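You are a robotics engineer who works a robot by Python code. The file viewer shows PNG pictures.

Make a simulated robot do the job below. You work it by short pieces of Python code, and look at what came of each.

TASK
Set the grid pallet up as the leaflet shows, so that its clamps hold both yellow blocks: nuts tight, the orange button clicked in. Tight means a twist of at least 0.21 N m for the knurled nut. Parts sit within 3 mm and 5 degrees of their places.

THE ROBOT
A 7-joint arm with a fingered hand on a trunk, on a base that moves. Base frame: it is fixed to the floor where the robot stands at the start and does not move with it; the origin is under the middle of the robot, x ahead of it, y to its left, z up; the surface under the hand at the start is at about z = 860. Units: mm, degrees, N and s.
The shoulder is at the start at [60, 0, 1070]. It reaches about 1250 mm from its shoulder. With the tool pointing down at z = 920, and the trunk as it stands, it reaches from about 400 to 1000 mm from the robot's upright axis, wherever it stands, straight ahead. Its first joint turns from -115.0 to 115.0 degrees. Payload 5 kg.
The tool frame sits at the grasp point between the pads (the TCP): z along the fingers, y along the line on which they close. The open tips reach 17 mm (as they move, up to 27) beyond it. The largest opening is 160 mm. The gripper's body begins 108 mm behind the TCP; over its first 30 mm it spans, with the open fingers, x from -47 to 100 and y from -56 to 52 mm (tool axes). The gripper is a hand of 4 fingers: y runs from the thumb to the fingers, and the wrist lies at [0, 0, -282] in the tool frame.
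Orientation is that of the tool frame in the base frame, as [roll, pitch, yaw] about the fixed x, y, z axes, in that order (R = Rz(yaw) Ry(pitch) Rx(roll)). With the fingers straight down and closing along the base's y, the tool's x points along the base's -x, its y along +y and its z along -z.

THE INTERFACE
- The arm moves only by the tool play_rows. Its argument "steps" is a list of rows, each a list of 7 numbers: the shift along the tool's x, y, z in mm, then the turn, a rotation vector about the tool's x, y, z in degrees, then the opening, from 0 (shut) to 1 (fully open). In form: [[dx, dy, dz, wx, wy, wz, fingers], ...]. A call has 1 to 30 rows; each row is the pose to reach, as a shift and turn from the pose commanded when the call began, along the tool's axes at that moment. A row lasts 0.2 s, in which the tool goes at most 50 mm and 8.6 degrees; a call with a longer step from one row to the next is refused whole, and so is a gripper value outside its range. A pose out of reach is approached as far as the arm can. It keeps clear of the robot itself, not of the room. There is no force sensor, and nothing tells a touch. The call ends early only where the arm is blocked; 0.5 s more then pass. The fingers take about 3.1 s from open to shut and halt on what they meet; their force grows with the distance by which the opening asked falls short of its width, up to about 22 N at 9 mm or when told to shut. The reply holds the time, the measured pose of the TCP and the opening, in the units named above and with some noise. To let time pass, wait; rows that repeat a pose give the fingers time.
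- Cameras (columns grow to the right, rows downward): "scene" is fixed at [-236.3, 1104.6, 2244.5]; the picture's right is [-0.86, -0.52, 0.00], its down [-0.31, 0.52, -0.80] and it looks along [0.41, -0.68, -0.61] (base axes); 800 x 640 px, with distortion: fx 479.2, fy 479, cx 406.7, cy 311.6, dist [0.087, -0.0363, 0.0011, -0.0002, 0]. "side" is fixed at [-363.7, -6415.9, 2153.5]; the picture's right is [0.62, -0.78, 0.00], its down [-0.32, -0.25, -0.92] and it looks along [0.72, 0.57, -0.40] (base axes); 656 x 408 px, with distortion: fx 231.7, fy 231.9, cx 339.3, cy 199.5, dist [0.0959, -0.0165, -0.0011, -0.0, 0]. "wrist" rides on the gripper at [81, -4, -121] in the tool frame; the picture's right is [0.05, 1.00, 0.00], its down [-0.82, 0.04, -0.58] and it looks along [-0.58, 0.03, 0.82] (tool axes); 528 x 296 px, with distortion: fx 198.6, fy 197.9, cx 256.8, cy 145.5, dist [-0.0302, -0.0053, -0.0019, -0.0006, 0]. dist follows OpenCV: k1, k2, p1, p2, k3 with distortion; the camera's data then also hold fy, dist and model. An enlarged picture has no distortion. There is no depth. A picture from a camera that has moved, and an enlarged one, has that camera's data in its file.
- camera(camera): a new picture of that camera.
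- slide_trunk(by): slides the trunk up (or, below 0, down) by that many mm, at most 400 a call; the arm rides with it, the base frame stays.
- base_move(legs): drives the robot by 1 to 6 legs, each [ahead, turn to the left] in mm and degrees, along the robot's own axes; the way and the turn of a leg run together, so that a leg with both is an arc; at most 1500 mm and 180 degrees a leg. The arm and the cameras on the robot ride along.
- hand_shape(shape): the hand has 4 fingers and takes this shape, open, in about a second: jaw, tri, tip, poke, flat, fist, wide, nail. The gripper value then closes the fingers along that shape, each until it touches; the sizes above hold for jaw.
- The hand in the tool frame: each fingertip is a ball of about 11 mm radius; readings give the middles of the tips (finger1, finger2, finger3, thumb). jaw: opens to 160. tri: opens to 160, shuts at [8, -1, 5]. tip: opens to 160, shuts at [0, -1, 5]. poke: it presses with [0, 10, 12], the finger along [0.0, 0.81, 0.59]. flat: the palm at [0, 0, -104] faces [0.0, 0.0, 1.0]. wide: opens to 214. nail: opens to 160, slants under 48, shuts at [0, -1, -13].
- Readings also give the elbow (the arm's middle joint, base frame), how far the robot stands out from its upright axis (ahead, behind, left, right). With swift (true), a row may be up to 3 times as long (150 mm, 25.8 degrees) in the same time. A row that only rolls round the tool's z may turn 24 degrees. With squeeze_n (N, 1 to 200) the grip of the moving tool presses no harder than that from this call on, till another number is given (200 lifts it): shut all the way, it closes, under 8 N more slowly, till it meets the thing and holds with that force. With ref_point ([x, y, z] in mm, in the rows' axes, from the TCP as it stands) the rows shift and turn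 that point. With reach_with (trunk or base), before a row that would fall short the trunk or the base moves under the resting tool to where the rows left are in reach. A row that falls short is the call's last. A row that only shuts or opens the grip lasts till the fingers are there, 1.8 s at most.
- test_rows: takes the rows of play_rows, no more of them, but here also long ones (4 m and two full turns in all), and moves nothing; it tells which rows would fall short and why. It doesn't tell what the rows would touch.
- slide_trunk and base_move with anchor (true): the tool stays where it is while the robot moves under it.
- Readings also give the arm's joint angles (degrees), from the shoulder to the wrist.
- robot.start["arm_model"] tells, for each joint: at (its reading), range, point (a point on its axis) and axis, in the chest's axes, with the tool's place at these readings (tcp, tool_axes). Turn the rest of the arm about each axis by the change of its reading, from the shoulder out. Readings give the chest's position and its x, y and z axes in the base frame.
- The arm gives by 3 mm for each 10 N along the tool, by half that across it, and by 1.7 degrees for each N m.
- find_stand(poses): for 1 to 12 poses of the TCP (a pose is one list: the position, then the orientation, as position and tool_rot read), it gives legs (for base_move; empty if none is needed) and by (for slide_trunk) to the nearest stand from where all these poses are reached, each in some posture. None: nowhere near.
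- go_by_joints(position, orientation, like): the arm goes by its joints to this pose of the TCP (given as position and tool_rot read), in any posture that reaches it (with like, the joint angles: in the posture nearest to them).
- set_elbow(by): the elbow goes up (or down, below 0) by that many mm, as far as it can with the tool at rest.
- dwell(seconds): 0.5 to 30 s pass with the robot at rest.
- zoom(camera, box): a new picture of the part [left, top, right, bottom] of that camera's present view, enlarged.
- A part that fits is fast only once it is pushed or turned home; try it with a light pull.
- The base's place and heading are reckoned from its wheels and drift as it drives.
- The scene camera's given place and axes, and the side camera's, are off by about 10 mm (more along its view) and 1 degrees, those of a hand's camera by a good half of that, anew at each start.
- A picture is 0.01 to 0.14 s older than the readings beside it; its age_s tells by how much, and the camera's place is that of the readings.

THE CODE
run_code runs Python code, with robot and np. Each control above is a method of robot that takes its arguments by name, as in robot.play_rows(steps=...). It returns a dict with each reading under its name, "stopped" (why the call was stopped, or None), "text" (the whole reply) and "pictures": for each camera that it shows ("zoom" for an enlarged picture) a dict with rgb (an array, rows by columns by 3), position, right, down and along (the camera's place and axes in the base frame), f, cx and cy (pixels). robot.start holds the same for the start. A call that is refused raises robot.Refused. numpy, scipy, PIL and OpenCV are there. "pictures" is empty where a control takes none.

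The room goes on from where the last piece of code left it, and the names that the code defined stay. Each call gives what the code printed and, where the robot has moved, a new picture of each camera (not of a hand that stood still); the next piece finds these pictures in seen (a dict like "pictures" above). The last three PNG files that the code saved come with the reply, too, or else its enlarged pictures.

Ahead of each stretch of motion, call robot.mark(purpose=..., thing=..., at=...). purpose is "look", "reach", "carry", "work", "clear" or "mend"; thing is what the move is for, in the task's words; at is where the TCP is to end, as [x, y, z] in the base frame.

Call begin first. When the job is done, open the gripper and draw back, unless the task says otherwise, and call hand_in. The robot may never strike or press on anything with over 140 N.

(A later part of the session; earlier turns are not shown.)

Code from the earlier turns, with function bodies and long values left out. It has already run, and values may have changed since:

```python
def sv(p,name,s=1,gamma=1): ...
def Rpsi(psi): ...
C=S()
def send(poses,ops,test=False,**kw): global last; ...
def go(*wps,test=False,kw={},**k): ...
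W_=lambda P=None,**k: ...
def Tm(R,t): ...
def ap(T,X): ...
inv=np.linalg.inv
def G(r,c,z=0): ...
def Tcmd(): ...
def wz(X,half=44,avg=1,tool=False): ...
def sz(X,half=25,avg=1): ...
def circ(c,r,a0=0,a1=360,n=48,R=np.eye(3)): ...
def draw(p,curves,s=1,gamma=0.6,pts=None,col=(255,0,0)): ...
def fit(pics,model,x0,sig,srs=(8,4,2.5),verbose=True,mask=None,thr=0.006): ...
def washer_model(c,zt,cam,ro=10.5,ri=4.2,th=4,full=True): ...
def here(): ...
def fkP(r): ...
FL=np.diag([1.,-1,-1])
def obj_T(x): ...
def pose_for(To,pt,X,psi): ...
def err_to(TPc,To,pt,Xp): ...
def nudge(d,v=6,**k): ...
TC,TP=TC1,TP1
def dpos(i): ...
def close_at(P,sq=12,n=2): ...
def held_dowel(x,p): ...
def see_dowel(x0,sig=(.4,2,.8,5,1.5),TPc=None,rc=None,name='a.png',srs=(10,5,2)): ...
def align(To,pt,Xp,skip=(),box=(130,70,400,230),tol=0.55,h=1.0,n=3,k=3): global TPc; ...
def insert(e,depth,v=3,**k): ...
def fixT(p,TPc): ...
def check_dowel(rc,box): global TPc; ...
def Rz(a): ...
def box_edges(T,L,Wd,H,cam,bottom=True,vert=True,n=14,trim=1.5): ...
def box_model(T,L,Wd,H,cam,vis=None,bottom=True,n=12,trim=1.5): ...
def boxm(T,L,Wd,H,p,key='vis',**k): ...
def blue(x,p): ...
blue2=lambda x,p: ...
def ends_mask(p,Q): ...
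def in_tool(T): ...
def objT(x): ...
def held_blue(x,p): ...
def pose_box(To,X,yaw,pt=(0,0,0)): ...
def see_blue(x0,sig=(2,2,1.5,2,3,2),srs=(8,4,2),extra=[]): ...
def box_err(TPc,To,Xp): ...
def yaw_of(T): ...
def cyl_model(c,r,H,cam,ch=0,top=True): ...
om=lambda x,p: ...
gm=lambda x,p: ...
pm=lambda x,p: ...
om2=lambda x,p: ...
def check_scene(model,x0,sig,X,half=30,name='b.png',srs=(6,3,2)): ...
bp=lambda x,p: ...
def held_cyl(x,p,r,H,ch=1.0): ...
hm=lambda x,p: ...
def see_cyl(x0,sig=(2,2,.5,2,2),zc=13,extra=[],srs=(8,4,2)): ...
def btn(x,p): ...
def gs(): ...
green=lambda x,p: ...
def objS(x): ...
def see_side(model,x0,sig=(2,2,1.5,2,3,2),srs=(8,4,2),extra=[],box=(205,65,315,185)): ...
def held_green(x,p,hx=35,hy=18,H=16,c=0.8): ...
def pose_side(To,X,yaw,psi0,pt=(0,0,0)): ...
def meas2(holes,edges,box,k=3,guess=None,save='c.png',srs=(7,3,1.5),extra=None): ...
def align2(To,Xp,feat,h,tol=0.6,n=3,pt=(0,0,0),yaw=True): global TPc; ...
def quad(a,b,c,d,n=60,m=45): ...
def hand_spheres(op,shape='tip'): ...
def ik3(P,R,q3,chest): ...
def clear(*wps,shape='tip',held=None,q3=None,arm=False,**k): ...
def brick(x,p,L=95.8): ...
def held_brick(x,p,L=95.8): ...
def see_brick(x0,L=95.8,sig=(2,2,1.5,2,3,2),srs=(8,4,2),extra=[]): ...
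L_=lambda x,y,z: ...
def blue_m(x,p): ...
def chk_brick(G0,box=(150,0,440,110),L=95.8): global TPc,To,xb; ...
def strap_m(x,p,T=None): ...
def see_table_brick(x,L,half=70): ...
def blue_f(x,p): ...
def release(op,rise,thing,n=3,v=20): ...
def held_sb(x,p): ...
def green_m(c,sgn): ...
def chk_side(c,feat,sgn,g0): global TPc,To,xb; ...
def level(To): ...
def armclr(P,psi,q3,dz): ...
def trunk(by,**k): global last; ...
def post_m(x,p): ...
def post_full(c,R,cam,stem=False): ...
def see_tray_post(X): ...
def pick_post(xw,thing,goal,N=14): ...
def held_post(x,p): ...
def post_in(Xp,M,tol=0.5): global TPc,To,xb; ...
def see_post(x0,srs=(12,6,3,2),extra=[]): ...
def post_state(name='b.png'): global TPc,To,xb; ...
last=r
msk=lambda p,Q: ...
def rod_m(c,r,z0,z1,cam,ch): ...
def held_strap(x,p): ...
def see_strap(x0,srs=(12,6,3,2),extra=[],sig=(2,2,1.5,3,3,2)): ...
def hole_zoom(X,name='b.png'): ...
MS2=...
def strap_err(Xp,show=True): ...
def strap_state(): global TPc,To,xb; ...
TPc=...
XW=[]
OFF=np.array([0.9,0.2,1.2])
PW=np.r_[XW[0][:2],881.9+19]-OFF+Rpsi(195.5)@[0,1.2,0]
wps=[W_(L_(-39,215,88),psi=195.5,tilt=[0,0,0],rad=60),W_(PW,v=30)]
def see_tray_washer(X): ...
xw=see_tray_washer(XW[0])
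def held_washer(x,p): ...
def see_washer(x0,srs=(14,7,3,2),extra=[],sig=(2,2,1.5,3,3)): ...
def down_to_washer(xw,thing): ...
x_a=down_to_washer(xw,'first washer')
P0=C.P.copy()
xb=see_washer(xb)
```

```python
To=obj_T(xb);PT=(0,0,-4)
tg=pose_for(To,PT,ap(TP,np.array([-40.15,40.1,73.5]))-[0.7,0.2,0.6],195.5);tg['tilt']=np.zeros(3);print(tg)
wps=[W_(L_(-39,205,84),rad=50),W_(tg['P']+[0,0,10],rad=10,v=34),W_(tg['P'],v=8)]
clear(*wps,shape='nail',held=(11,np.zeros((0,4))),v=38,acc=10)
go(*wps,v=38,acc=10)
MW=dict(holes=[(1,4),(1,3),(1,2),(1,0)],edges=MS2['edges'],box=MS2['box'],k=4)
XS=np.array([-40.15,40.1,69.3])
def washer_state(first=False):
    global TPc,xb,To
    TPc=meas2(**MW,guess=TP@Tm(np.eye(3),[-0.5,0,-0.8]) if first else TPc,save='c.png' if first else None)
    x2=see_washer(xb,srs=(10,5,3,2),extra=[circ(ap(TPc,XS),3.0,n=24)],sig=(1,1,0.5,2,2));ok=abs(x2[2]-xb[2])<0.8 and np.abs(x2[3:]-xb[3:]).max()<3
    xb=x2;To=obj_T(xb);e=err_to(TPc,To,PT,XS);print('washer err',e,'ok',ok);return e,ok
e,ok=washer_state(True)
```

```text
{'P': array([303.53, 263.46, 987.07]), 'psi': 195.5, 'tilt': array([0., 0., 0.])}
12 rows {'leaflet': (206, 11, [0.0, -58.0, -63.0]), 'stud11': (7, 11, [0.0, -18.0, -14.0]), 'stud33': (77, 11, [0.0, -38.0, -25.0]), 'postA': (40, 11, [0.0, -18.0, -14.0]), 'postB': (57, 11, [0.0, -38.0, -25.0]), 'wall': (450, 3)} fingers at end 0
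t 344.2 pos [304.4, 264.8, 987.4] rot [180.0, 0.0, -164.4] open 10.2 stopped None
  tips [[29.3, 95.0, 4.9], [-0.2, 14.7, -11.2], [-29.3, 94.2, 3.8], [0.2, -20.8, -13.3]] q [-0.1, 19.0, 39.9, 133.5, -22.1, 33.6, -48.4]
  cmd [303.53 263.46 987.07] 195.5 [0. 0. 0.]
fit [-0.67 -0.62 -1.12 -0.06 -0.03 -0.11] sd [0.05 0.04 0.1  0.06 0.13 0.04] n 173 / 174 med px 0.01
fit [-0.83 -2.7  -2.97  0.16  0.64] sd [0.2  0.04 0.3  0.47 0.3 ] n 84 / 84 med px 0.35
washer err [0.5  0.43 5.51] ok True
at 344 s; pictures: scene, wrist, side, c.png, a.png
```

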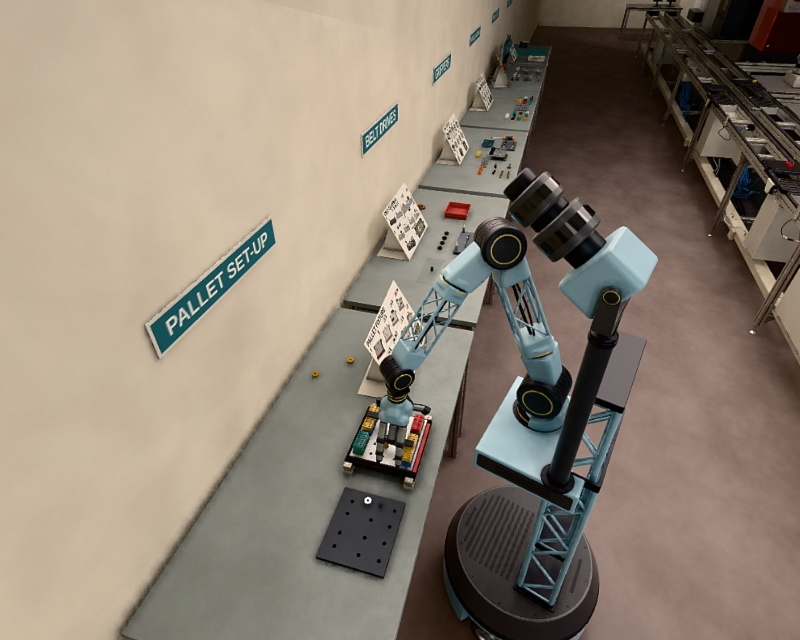

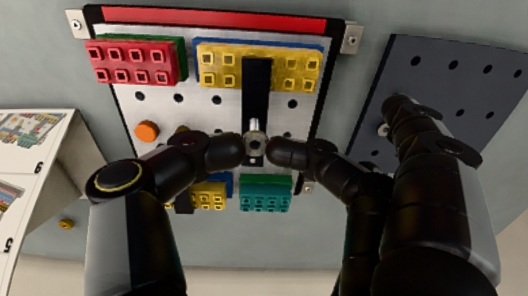

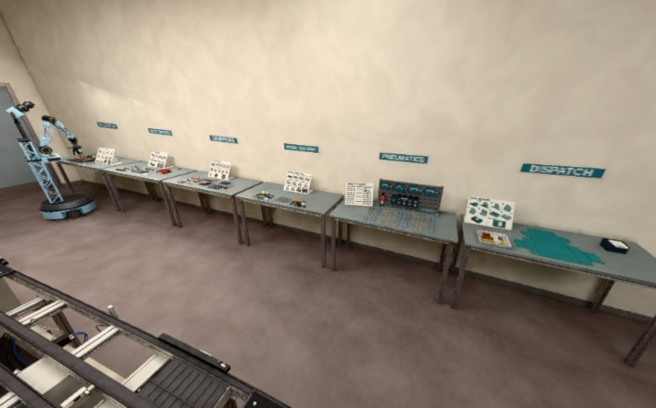

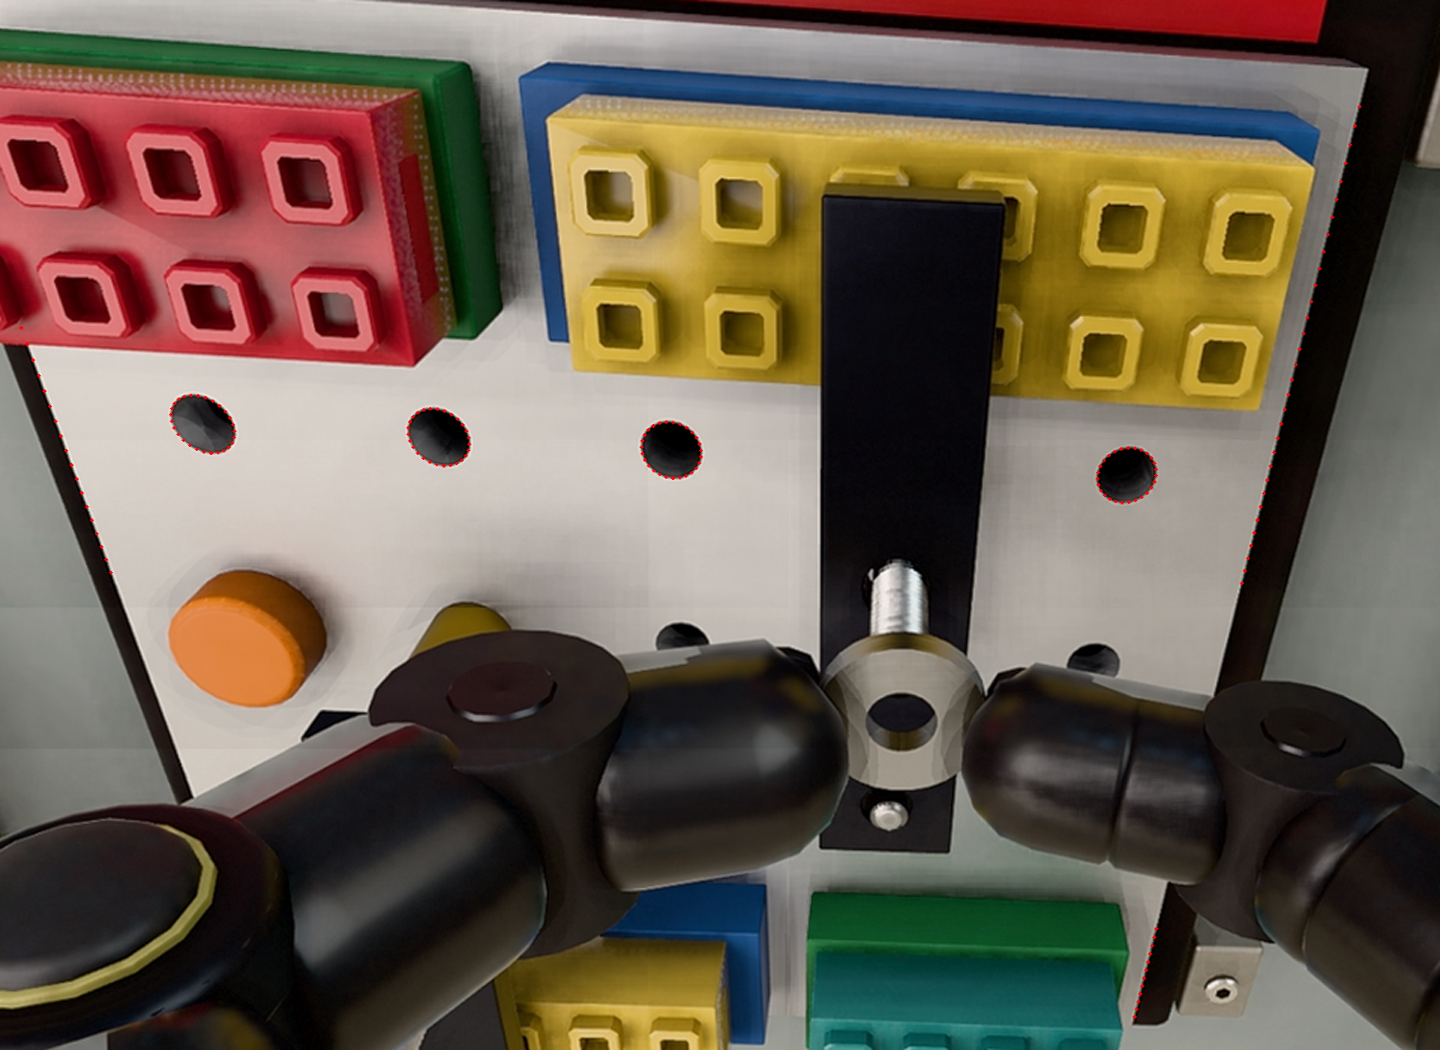

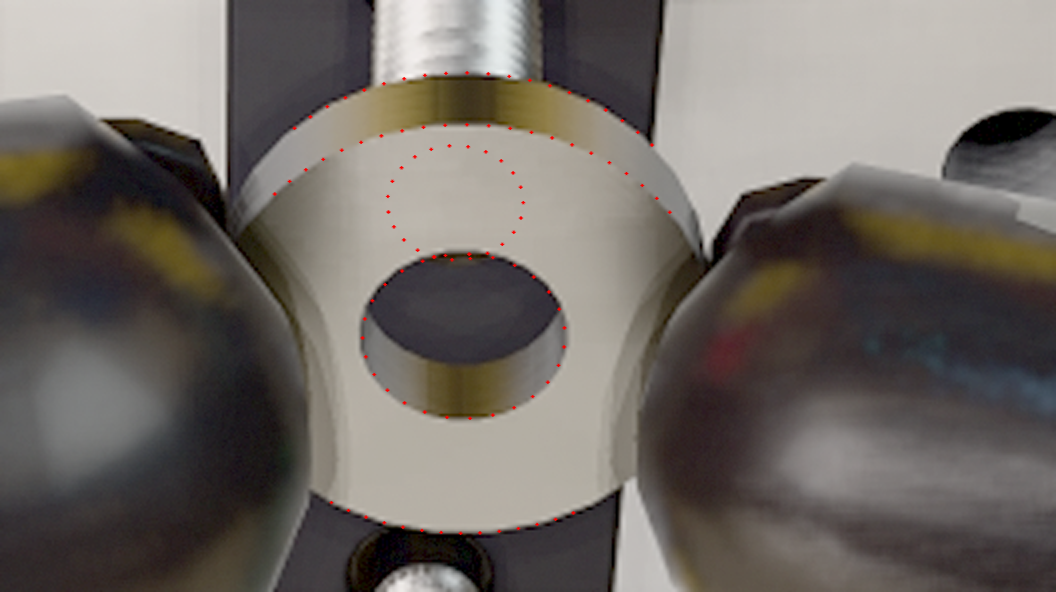

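```python
def washer_on(e,tol=0.5):
    for i in range(4):
        if np.hypot(e[0],e[1])<tol and e[2]<2.6: break
        nudge([-0.8*e[0],-0.8*e[1],min(0,1.4-e[2])],v=3);e,ok=washer_state()
    else:
        if np.hypot(e[0],e[1])>0.7: return e,False
    d=TP[:3,:3]@[-0.4*e[0],-0.4*e[1],0]
    go(W_(C.P+d+[0,0,-e[2]-3.0],v=1.5));e,ok=washer_state()
    return e,ok
e,ok=washer_on(e)
```

```text
t 344.9 pos [304.7, 263.4, 982.9] rot [-179.9, 0.0, -164.3] open 10.2 stopped None
  tips [[29.3, 95.0, 4.9], [-0.2, 14.7, -11.2], [-29.3, 94.2, 3.8], [0.2, -20.8, -13.3]] q [-0.5, 19.5, 39.4, 133.6, -22.8, 33.2, -48.0]
  cmd [303.23 263.03 982.96] 195.5 [0. 0. 0.]
fit [-0.03  0.69  1.19  0.07 -0.04 -0.03] sd [0.04 0.04 0.09 0.06 0.12 0.04] n 173 / 174 med px 0.01
fit [-0.84 -2.71 -2.95  0.21  0.62] sd [0.19 0.03 0.29 0.48 0.29] n 84 / 84 med px 0.29
washer err [ 0.17 -0.55  0.17] ok True
t 345.2 pos [304.7, 263.4, 983.1] rot [-179.9, 0.0, -164.3] open 10.2 stopped None
  tips [[29.3, 95.0, 4.9], [-0.2, 14.7, -11.2], [-29.3, 94.2, 3.8], [0.2, -20.8, -13.3]] q [-0.5, 19.4, 39.4, 133.6, -22.8, 33.2, -48.0]
  cmd [302.98 263.42 982.96] 195.5 [0. 0. 0.]
fit [-0.2   0.52  0.21 -0.   -0.02 -0.01] sd [0.05 0.04 0.1  0.06 0.12 0.04] n 174 / 174 med px 0.01
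fit [-0.84 -2.72 -2.97  0.18  0.66] sd [0.19 0.03 0.29 0.48 0.3 ] n 83 / 84 med px 0.36
washer err [ 0.24 -0.64 -0.01] ok True
t 345.5 pos [304.7, 263.3, 983.2] rot [-179.9, 0.0, -164.3] open 10.2 stopped None
  tips [[29.3, 95.0, 4.9], [-0.2, 14.7, -11.2], [-29.3, 94.2, 3.8], [0.2, -20.8, -13.3]] q [-0.5, 19.4, 39.4, 133.6, -22.8, 33.2, -48.0]
  cmd [302.66 263.86 982.96] 195.5 [0. 0. 0.]
fit [-0.31  0.55 -0.02 -0.    0.02  0.02] sd [0.04 0.04 0.1  0.06 0.12 0.04] n 173 / 174 med px 0.01
fit [-0.83 -2.71 -2.97  0.22  0.63] sd [0.19 0.03 0.29 0.48 0.3 ] n 83 / 84 med px 0.44
washer err [ 0.34 -0.66 -0.  ] ok True
t 345.9 pos [304.3, 264.1, 983.7] rot [-179.9, 0.0, -164.3] open 10.2 stopped None
  tips [[29.3, 95.0, 4.9], [-0.2, 14.7, -11.2], [-29.3, 94.2, 3.8], [0.2, -20.8, -13.3]] q [-0.7, 19.5, 39.4, 133.6, -22.8, 33.1, -47.8]
  cmd [302.26 264.3  982.96] 195.5 [0. 0. 0.]
fit [-0.12 -0.22  0.09 -0.   -0.01 -0.01] sd [0.05 0.04 0.1  0.06 0.12 0.04] n 173 / 174 med px 0.01
fit [-0.86 -2.69 -2.93  0.19  0.63] sd [0.2  0.03 0.3  0.48 0.3 ] n 83 / 84 med px 0.47
washer err [ 0.21  0.1  -0.12] ok True
t 346.5 pos [303.3, 264.1, 981.1] rot [-179.9, 0.0, -164.3] open 10.1 stopped None
  tips [[29.3, 95.0, 4.9], [-0.2, 14.7, -11.2], [-29.3, 94.2, 3.8], [0.2, -20.8, -13.3]] q [-0.8, 19.6, 39.2, 133.7, -23.1, 32.9, -47.5]
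  cmd [302.19 264.24 980.08] 195.5 [0. 0. 0.]
fit [ 0.63 -0.18 -1.06  0.   -0.02 -0.02] sd [0.05 0.04 0.09 0.06 0.12 0.04] n 173 / 174 med px 0.01
fit [ -0.33  -2.7   -3.22   1.53 -10.75] sd [0.17 0.03 0.27 0.69 0.58] n 84 / 84 med px 0.6
washer err [-0.24  0.12 -1.57] ok False
at 347 s; pictures: scene, wrist, side, a.png
```

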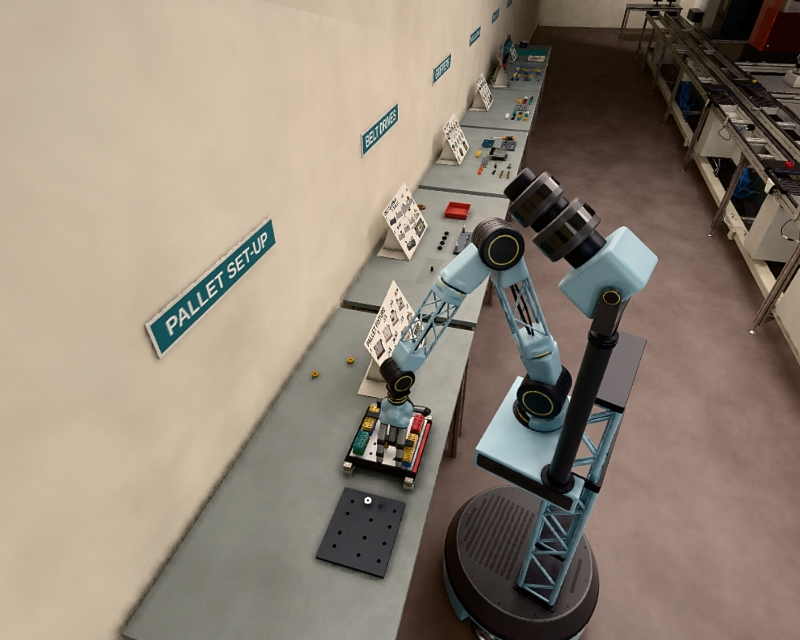

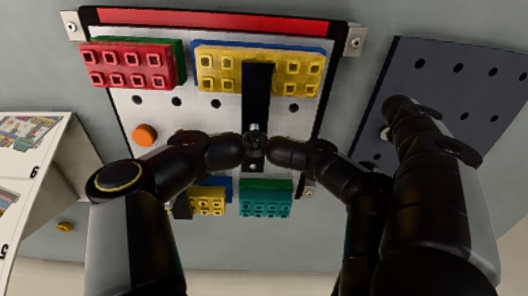

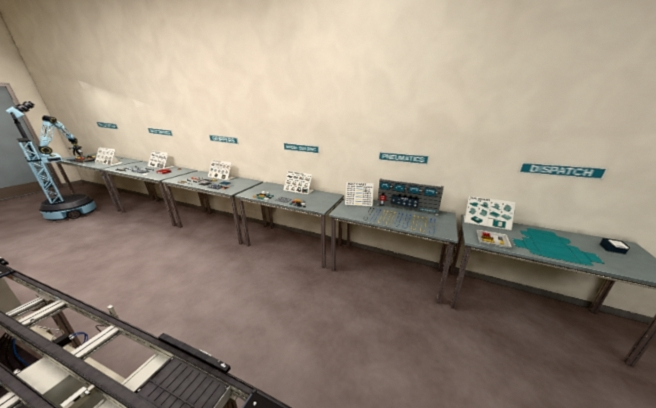

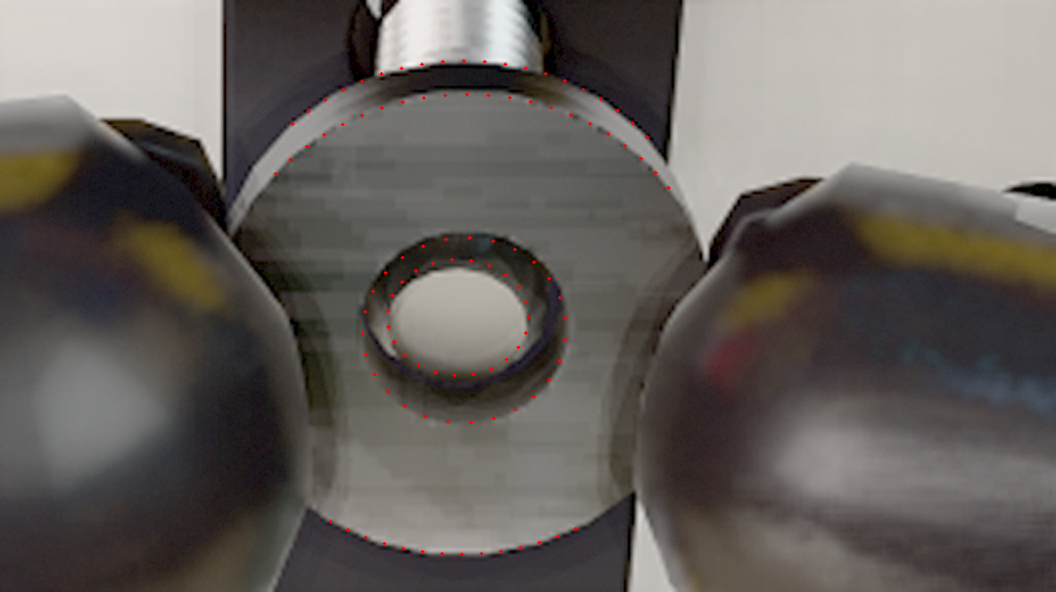

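```python
d=TP[:3,:3]@[0.9,0,0]
go(W_(C.P+d+[0,0,0.2],v=1,rad=0.2),W_(C.P+d+[0,0,-2.0],v=1))
def washer_state(first=False,tsig=6):
    global TPc,xb,To
    TPc=meas2(**MW,guess=TP@Tm(np.eye(3),[-0.5,0,-0.8]) if first else TPc,save='c.png' if first else None)
    x2=see_washer(xb,srs=(14,8,5,3,2),extra=[circ(ap(TPc,XS),3.0,n=24)],sig=(1,1,0.7,3,tsig));ok=abs(x2[2]-xb[2])<0.8 and np.abs(x2[3:]-xb[3:]).max()<3
    xb=x2;To=obj_T(xb);e=err_to(TPc,To,PT,XS);print('washer err',e,'ok',ok);return e,ok
e,ok=washer_state()
```

```text
t 347.6 pos [304.3, 265.4, 979.8] rot [-179.9, 0.0, -164.4] open 10.1 stopped None
  tips [[29.3, 95.0, 4.9], [-0.3, 14.2, -11.1], [-29.3, 94.2, 3.8], [0.2, -20.8, -13.3]] q [-1.1, 19.9, 38.9, 133.6, -23.4, 32.7, -47.2]
  cmd [303.06 264.48 978.08] 195.5 [0. 0. 0.]
fit [-0.12 -0.37 -0.02  0.   -0.01  0.03] sd [0.04 0.04 0.09 0.06 0.12 0.04] n 170 / 174 med px 0.01
fit [ -0.54  -2.8   -2.9    1.74 -11.82] sd [0.17 0.03 0.27 0.72 0.48] n 84 / 84 med px 0.5
washer err [ 1.1   0.41 -3.85] ok True
at 348 s; pictures: scene, wrist, side, a.png
```

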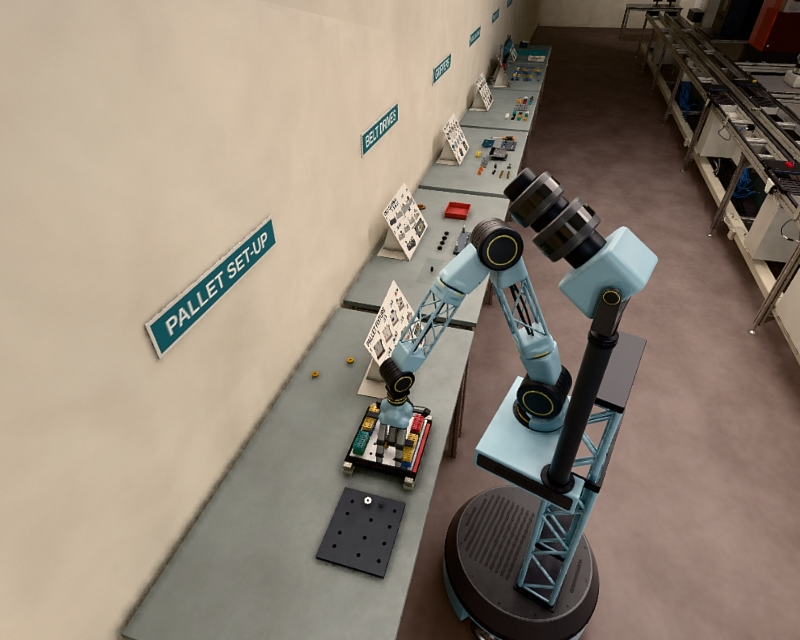

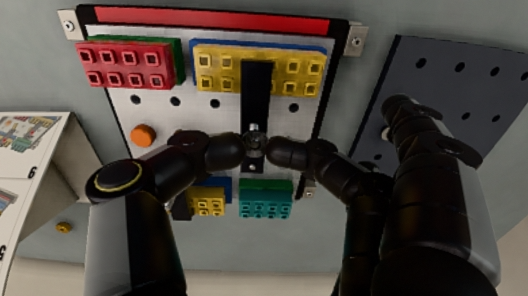

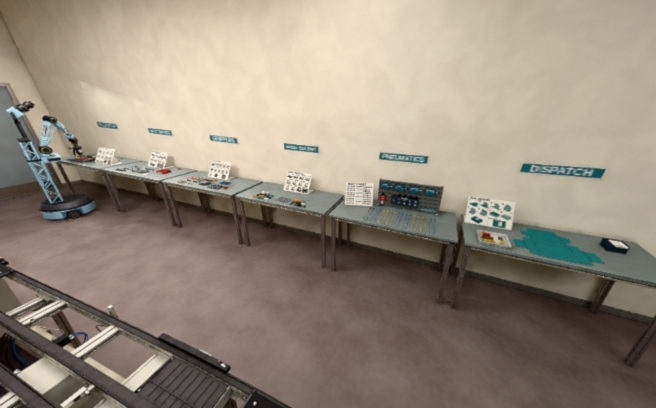

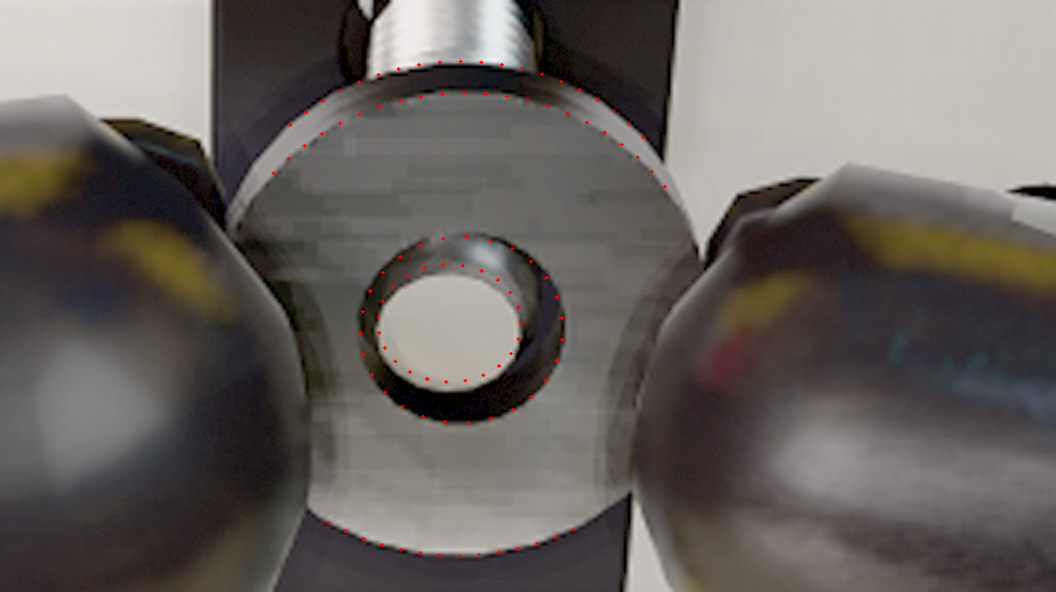

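```python
go(W_(C.P+TP[:3,:3]@[-0.2,-0.3,-6],v=2.5))
e,ok=washer_state()
if abs(xb[2]+3)<1 and abs(xb[4])<16:
    go(W_(C.P+TP[:3,:3]@[0,-0.5*e[1],47.9-69.3-e[2]],v=4))
    e,ok=washer_state(tsig=12)
```

```text
t 348.4 pos [303.6, 264.9, 974.8] rot [-179.9, 0.0, -164.4] open 10.1 stopped None
  tips [[29.3, 95.0, 4.9], [-0.3, 14.2, -11.1], [-29.3, 94.2, 3.8], [0.2, -20.8, -13.3]] q [-1.7, 20.5, 38.3, 133.8, -24.2, 32.0, -46.5]
  cmd [302.94 264.14 972.08] 195.5 [0. 0. 0.]
fit [-0.12 -0.06 -0.26 -0.    0.    0.05] sd [0.04 0.04 0.1  0.06 0.12 0.04] n 164 / 174 med px 0.01
fit [ -0.7   -2.77  -2.62   1.48 -12.56] sd [0.18 0.03 0.28 0.71 0.44] n 77 / 84 med px 0.4
washer err [ 1.25  0.25 -9.86] ok True
t 349.4 pos [304.9, 264.1, 961.4] rot [-179.9, -0.1, -164.4] open 10.1 stopped None
  tips [[29.3, 95.0, 4.9], [-0.3, 14.2, -11.1], [-29.3, 94.2, 3.8], [0.2, -20.8, -13.3]] q [-3.1, 21.9, 36.8, 134.1, -26.0, 30.6, -44.9]
  cmd [302.98 264.02 960.54] 195.5 [0. 0. 0.]
fit [ 0.31 -0.26  1.05  0.   -0.04  0.01] sd [0.04 0.04 0.12 0.07 0.14 0.04] n 150 / 174 med px 0.01
fit [-1.32 -2.8  -2.42 -0.01 -1.23] sd [0.28 0.04 0.42 0.53 0.42] n 84 / 84 med px 0.55
washer err [  0.79   0.47 -22.72] ok False
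at 349 s; pictures: scene, wrist, side, a.png
```

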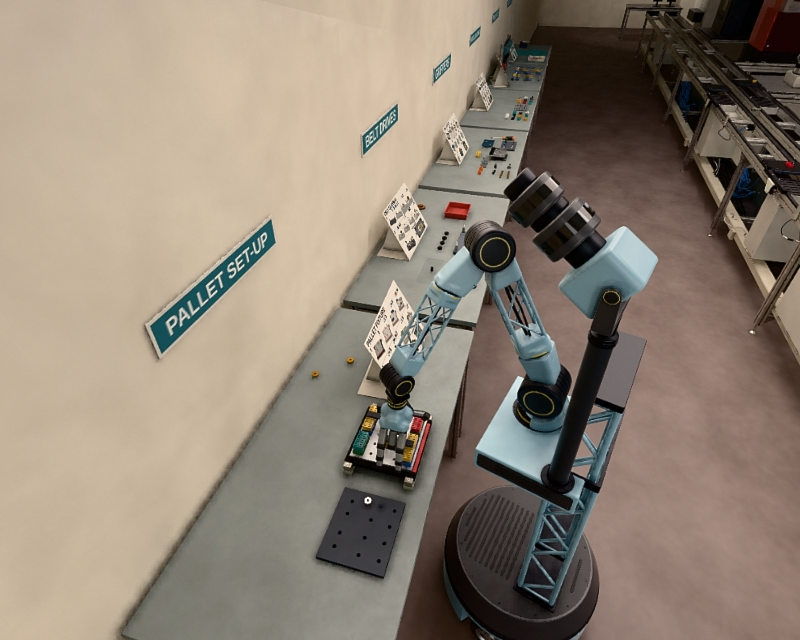

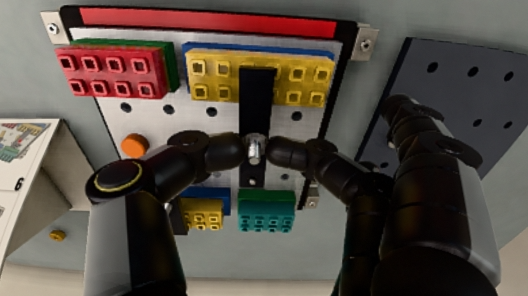

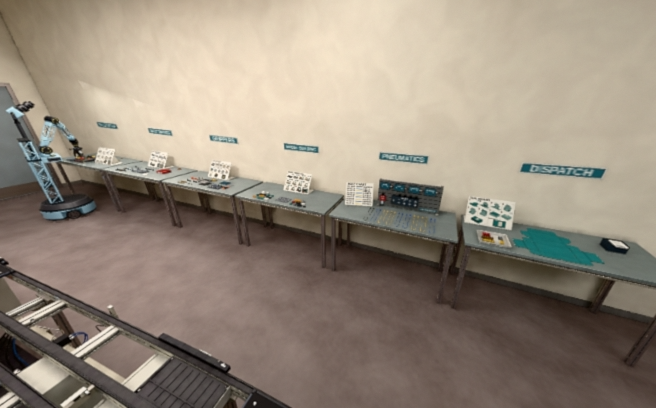

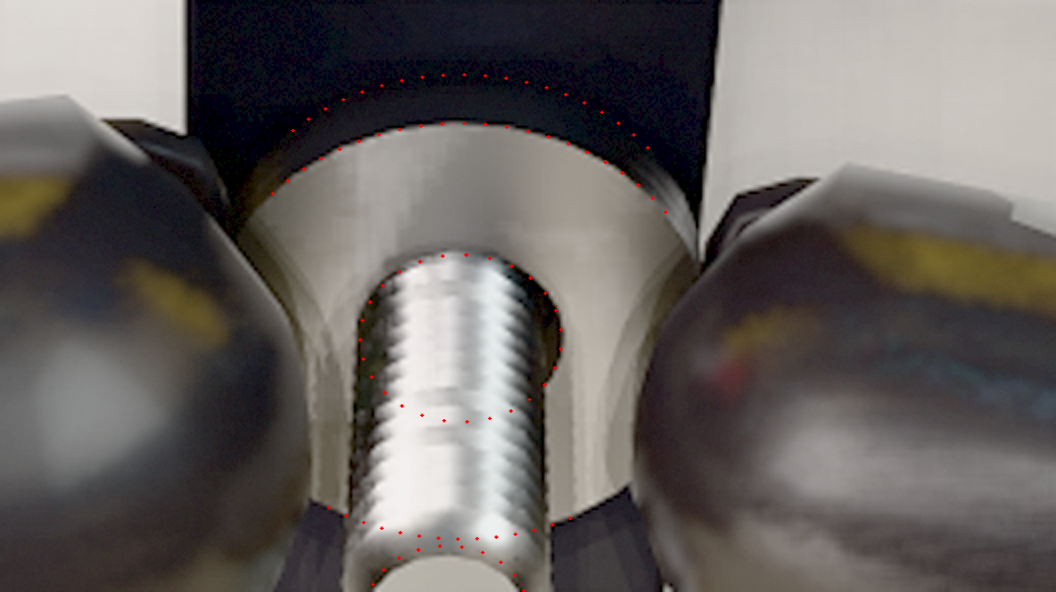

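```python
release(0.2,38,'first washer')
psiW=138
PW=np.r_[XW[1][:2],881.9+19]-OFF+Rpsi(psiW)@[0,1.8,0]
robot.mark(purpose='reach',thing='second washer',at=PW.tolist())
wps=[W_(L_(-10,205,90),psi=152,rad=60),W_(PW,psi=psiW,v=30)]
clear(*wps,shape='nail',w=8.4)
go(*wps,w=8.4)
xw=see_tray_washer(XW[1])
```

```text
t 352.1 pos [304.1, 263.9, 1000.1] rot [-179.9, 0.0, -164.3] open 32.0 stopped None
  tips [[30.4, 123.3, -12.4], [0.0, 26.3, -11.4], [-30.1, 124.1, -16.1], [-0.8, -30.0, -14.2]] q [0.9, 17.7, 40.9, 133.1, -20.5, 34.9, -49.9]
  cmd [302.98 264.02 998.54] 195.5 [0. 0. 0.]
11 rows {'leaflet': (207, 0, [0.0, -65.0, -63.0]), 'stud11': (13, 1, [0.0, -29.0, -14.0]), 'stud33': (78, 0, [0.0, -49.0, -25.0]), 'postA': (47, 1, [0.0, -29.0, -14.0]), 'postB': (62, 0, [0.0, -49.0, -25.0]), 'wall': (348, 10)} fingers at end 32
t 354.7 pos [300.3, 447.1, 899.5] rot [-179.7, 0.1, 138.2] open 32.0 stopped None
  tips [[30.4, 123.3, -12.4], [0.0, 26.3, -11.4], [-30.1, 124.1, -16.1], [-0.8, -30.0, -14.2]] q [-35.1, 34.9, 19.5, 117.3, -21.6, 31.5, 21.9]
  cmd [298.27 447.09 899.7 ] 138.0 [0. 0. 0.]
fit [297.01 446.1  881.52] sd [0.11 0.09 0.24] n 72 / 72 med px 0.24
in tool [ 0.27 -1.58 18.18]
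at 355 s; pictures: scene, wrist, side, a.png
```

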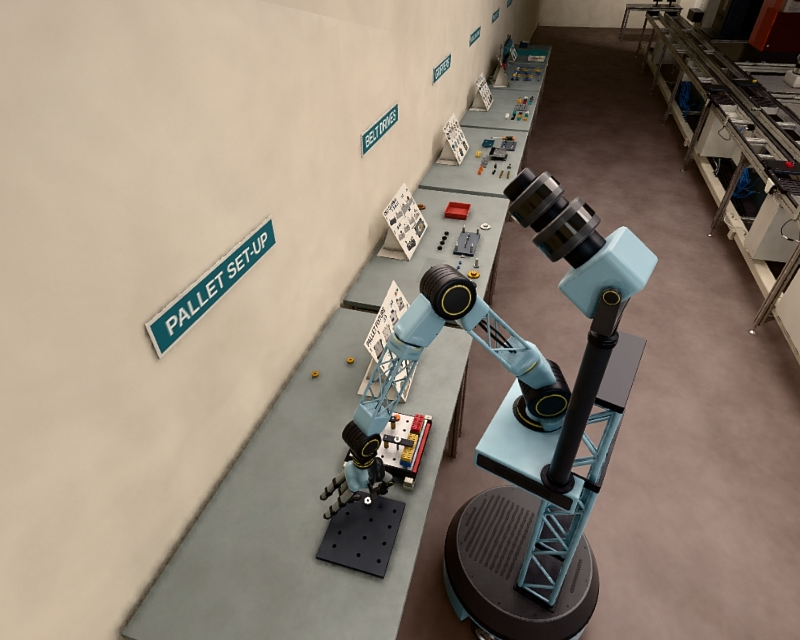

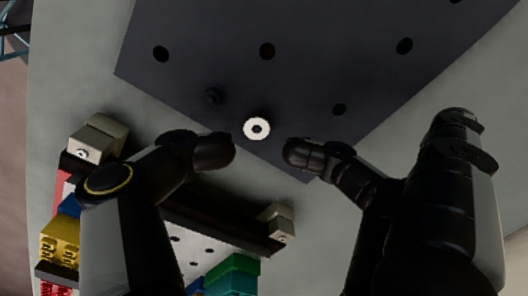

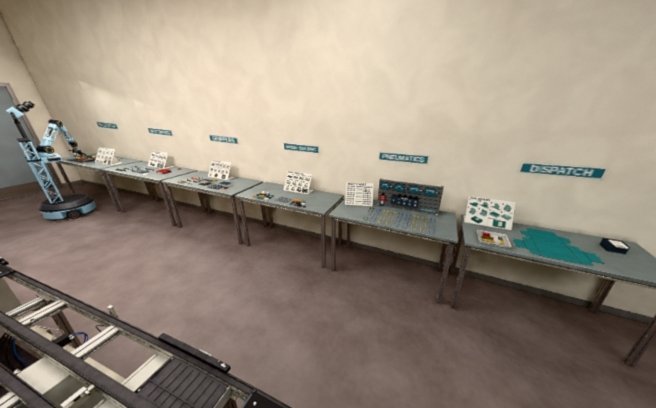

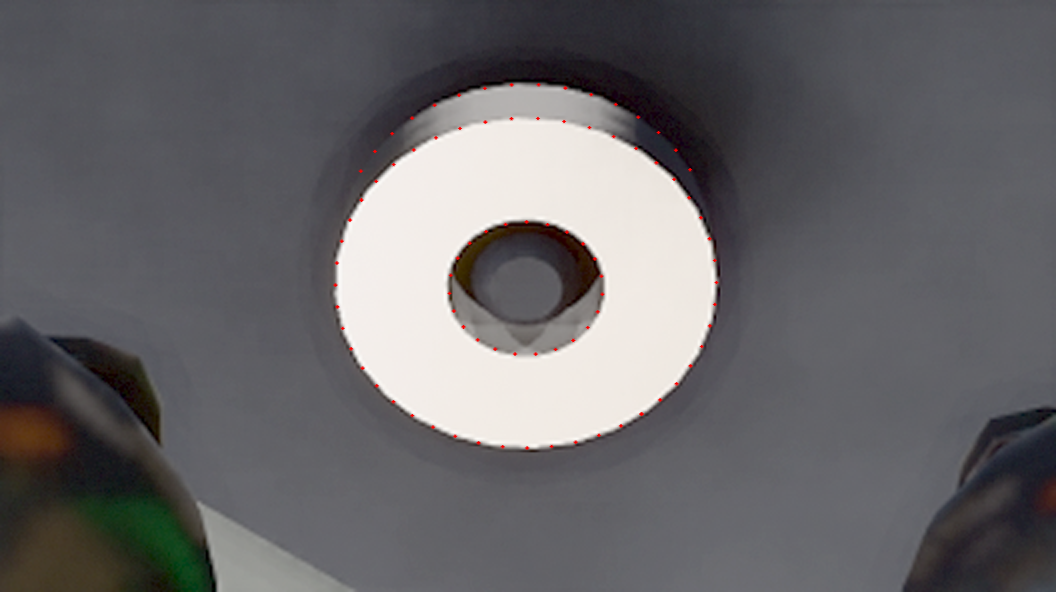

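```python
print('XS',XS,'PT',PT,'OFF',OFF,'FL',FL)
print(last['text'])
sv(sz(ap(TP,G(2,2,20)),45,2),'b.png',1.3,0.8)
```

```text
XS [-40.15  40.1   69.3 ] PT (0, 0, -4) OFF [0.9 0.2 1.2] FL [[ 1.  0.  0.]
 [ 0. -1.  0.]
 [ 0.  0. -1.]]
time: 354.7
position: [300.3, 447.1, 899.5]
tool_rot: [-179.7, 0.1, 138.2]
opening: 32.0
shape: nail
fingertips: [[30.4, 123.3, -12.4], [0.0, 26.3, -11.4], [-30.1, 124.1, -16.1], [-0.8, -30.0, -14.2]]
joint angles: [-35.1, 34.9, 19.5, 117.3, -21.6, 31.5, 21.9]
elbow: [189.2, 196.7, 1555.7]
joints allow a turn about the tool's z of: [220.0, -230.0]
trunk travel left (down, up): [-525.0, 465.0]
robot x, y, heading: [-122.6, -2.7, -0.0]
stands out: [544.0, 310.0, 575.0, 350.0]
chest position: [-120.8, 1.6, 1170.3]
chest axes: [[1.0, 0.0017, 0.0], [-0.0017, 1.0, -0.0004], [0.0, 0.0004, 1.0]]
at 355 s; pictures: b.png
```

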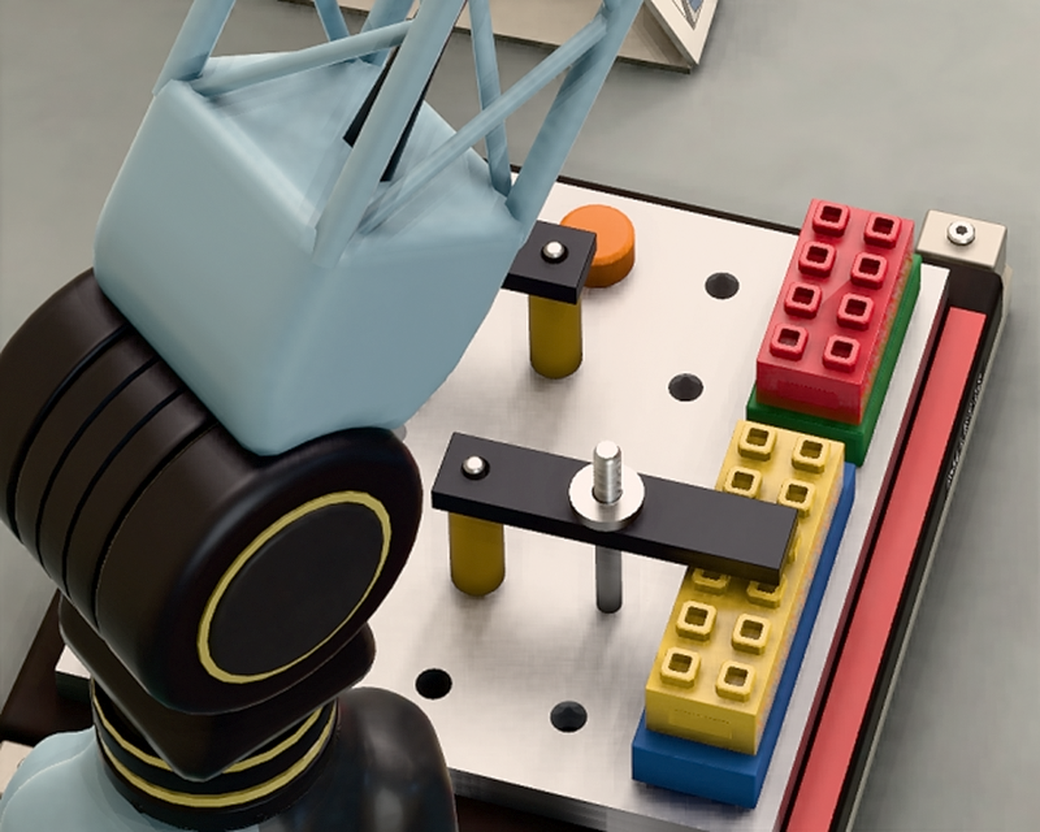

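```python
print(ap(inv(Tcmd()),xw))
x_a=down_to_washer(xw,'second washer');print(x_a)
```

```text
[ 0.27 -1.58 18.18]
t 355.7 pos [300.5, 447.9, 880.4] rot [-179.8, 0.1, 138.1] open 32.0 stopped None
  tips [[30.4, 123.3, -12.4], [0.0, 26.3, -11.4], [-30.1, 124.1, -16.1], [-0.8, -30.0, -14.2]] q [-36.0, 36.9, 18.2, 117.2, -22.5, 29.5, 22.6]
  cmd [297.82 446.99 879.52] 138.0 [0. 0. 0.]
fit [ 0.44 -1.93 -1.77 -0.01  0.2 ] sd [0.18 0.03 0.28 0.26 0.23] n 84 / 84 med px 0.29
[ 0.44 -1.93 -1.77 -0.01  0.2 ]
at 356 s; pictures: scene, wrist, side, a.png
```

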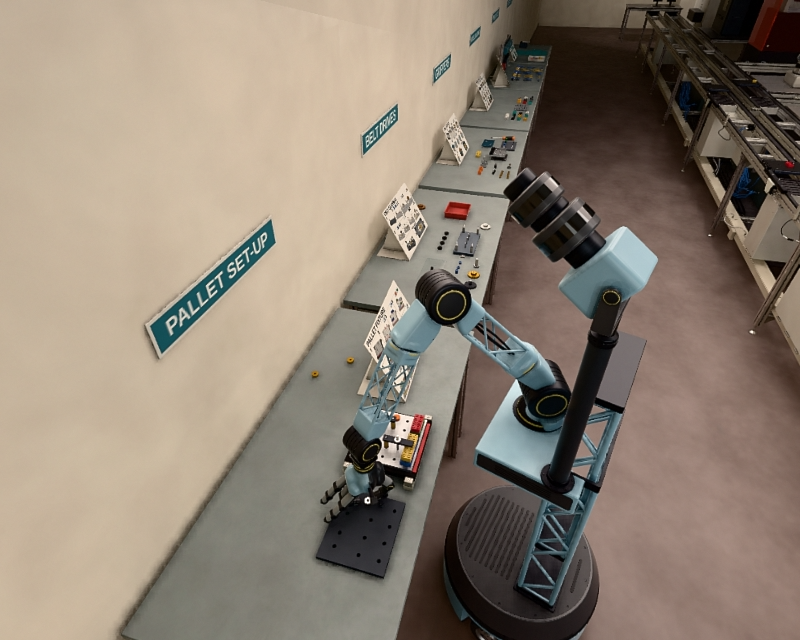

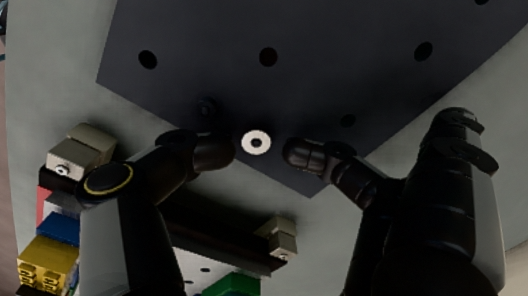

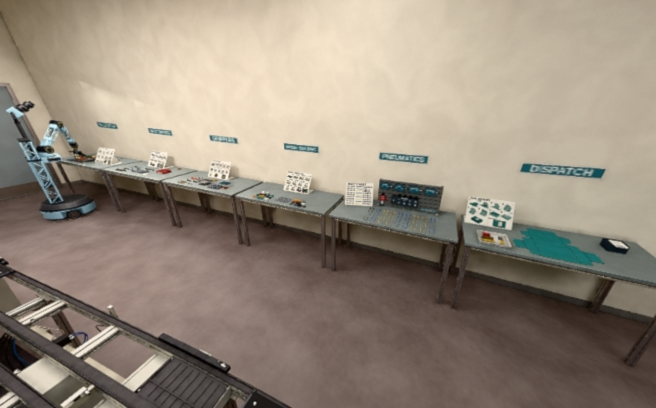

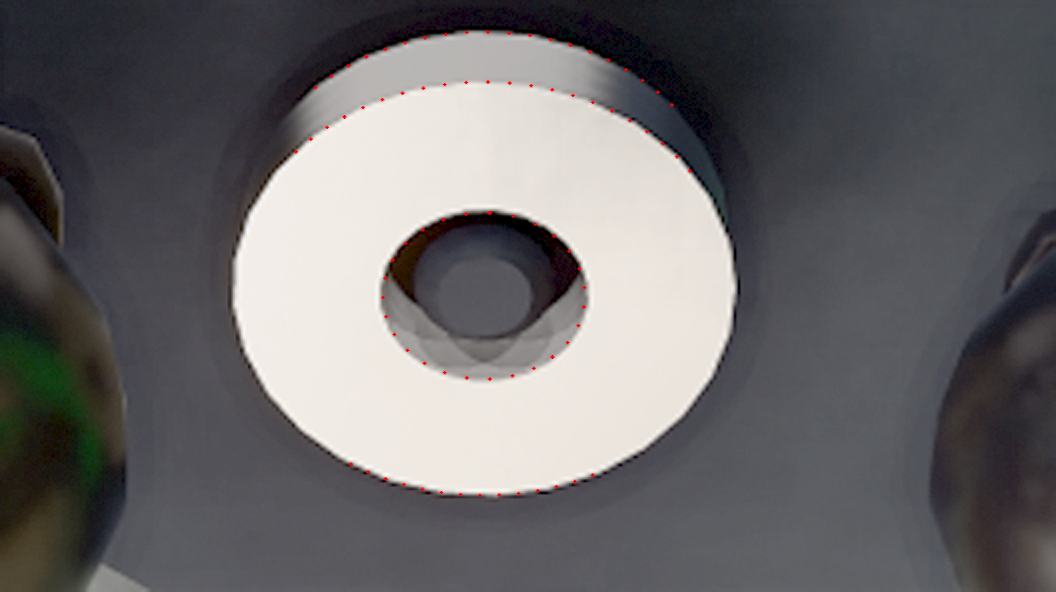

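```python
r=send([here()]*2,[0,0],squeeze_n=8)
x1=see_washer(x_a);print(x1)
```

```text
t 357.8 pos [300.6, 448.1, 880.8] rot [-179.9, 0.1, 138.2] open 10.6 stopped None
  tips [[30.4, 107.9, -1.0], [-0.5, 13.2, -11.3], [-30.4, 104.5, -0.5], [0.1, -20.5, -14.0]] q [-36.0, 36.8, 18.2, 117.3, -22.6, 29.4, 22.6]
  cmd [297.82 446.99 879.52] 138.0 [0. 0. 0.]
fit [ 0.93 -2.33 -2.42 -2.    0.6 ] sd [0.23 0.03 0.35 0.44 0.35] n 84 / 84 med px 0.27
[ 0.93 -2.33 -2.42 -2.    0.6 ]
at 358 s; pictures: scene, wrist, side, a.png
```

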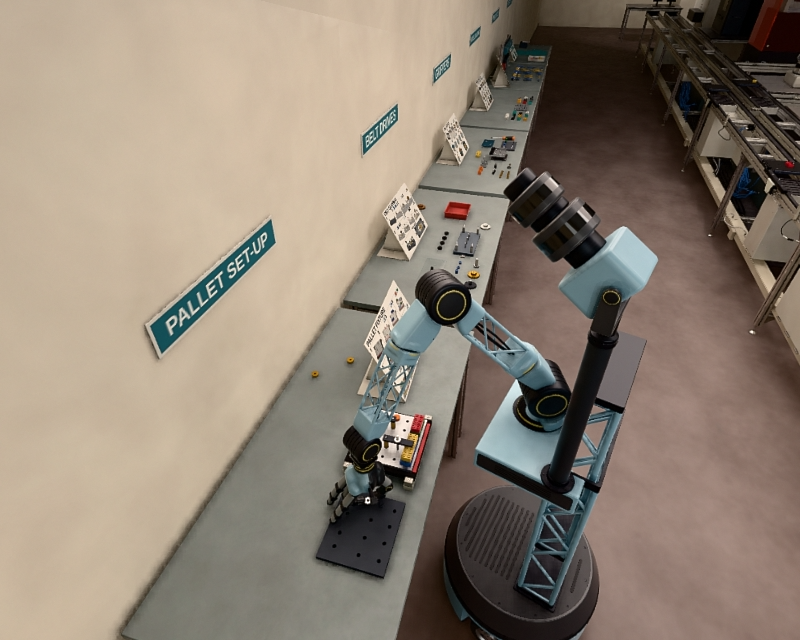

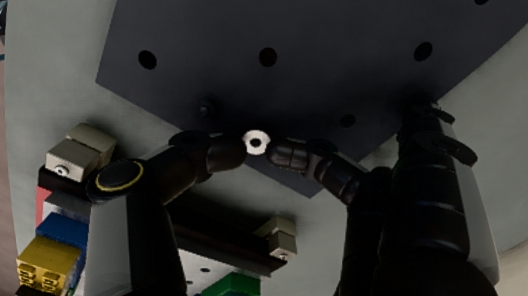

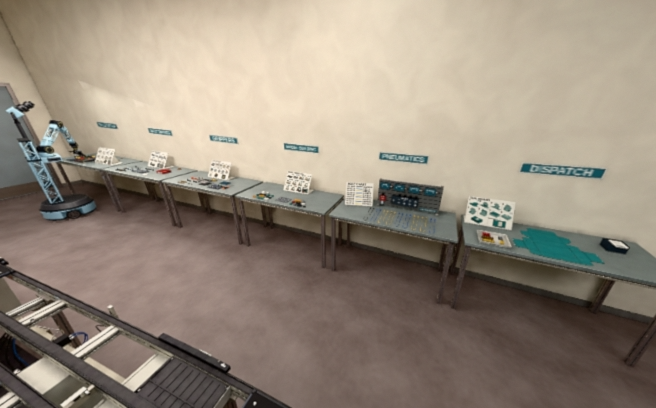

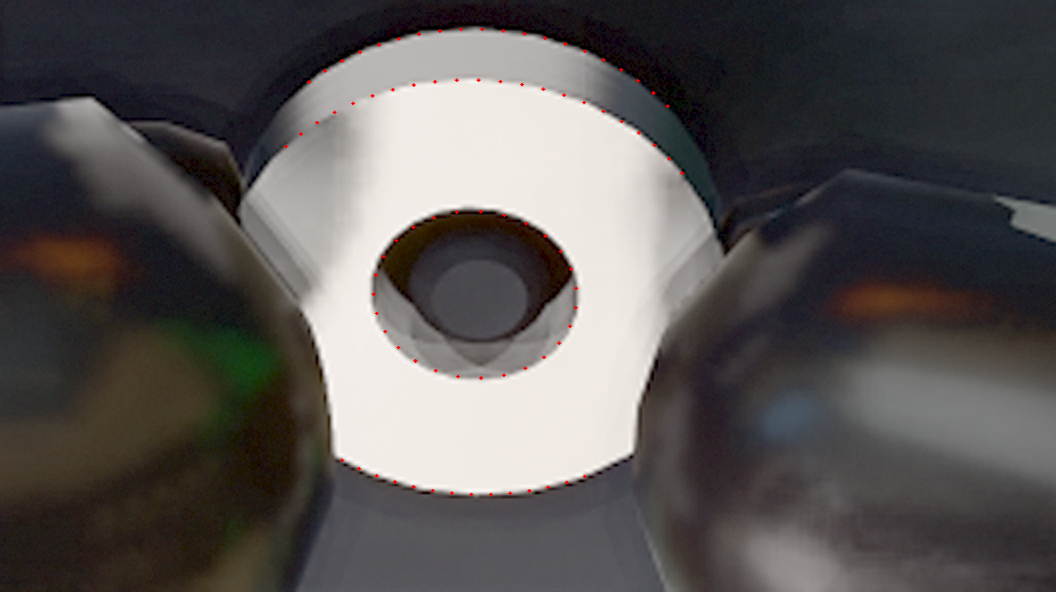

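```python
XS=np.array([39.9,-40.1,70.0])
To=obj_T(np.r_[x1[:3],0,0]);PT=(0,0,-4)
tg=pose_for(To,PT,ap(TP,XS+[0,0,4.5])-OFF,115.5)
print(tg, ap(inv(TP),tg['P']))
robot.mark(purpose='carry',thing='second washer',at=(tg['P']-[0,0,26]).tolist())
P0=C.P.copy()
r=send([(P0+[0,0,z],C.psi,C.tilt) for z in (2,6,13,18)],[0]*4)
xb=see_washer(x1);print(xb)
a=np.r_[C.P[:2],1010];b=np.r_[tg['P'][:2],1015]
clear(W_(a,rad=60),W_(b,psi=115.5,rad=22),W_(tg['P'],v=14),shape='nail',held=(10.6,),arm=True)
```

```text
{'P': array([405.81, 205.37, 988.09]), 'psi': 115.5, 'tilt': array([-0.,  0.,  0.])} [ 41.44 -40.57  74.88]
t 359.0 pos [299.6, 447.3, 899.7] rot [-179.8, 0.1, 138.2] open 10.6 stopped None
  tips [[30.1, 94.8, 4.1], [-0.5, 13.2, -11.3], [-29.1, 96.3, 4.0], [0.1, -19.9, -14.3]] q [-34.6, 35.0, 20.2, 117.3, -22.5, 31.5, 22.7]
  cmd [297.82 446.99 897.52] 138.0 [0. 0. 0.]
fit [ 0.6  -2.28 -1.88 -2.09  0.13] sd [0.24 0.03 0.38 0.45 0.37] n 84 / 84 med px 0.28
[ 0.6  -2.28 -1.88 -2.09  0.13]
13 rows {'leaflet': (117, 12, [-52.0, 0.0, -140.0]), 'stud11': (43, 7, [0.0, -38.0, -25.0]), 'stud33': (8, 12, [0.0, -18.0, -14.0]), 'postA': (49, 7, [0.0, -18.0, -14.0]), 'postB': (29, 12, [0.0, -22.0, -16.0]), 'wall': (302, 11), 'arm': (186, 12, [-6.0, 21.0, 20.0, 125.0, -12.0, 35.0, 10.0])} fingers at end 0
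at 359 s; pictures: scene, wrist, side, a.png
```

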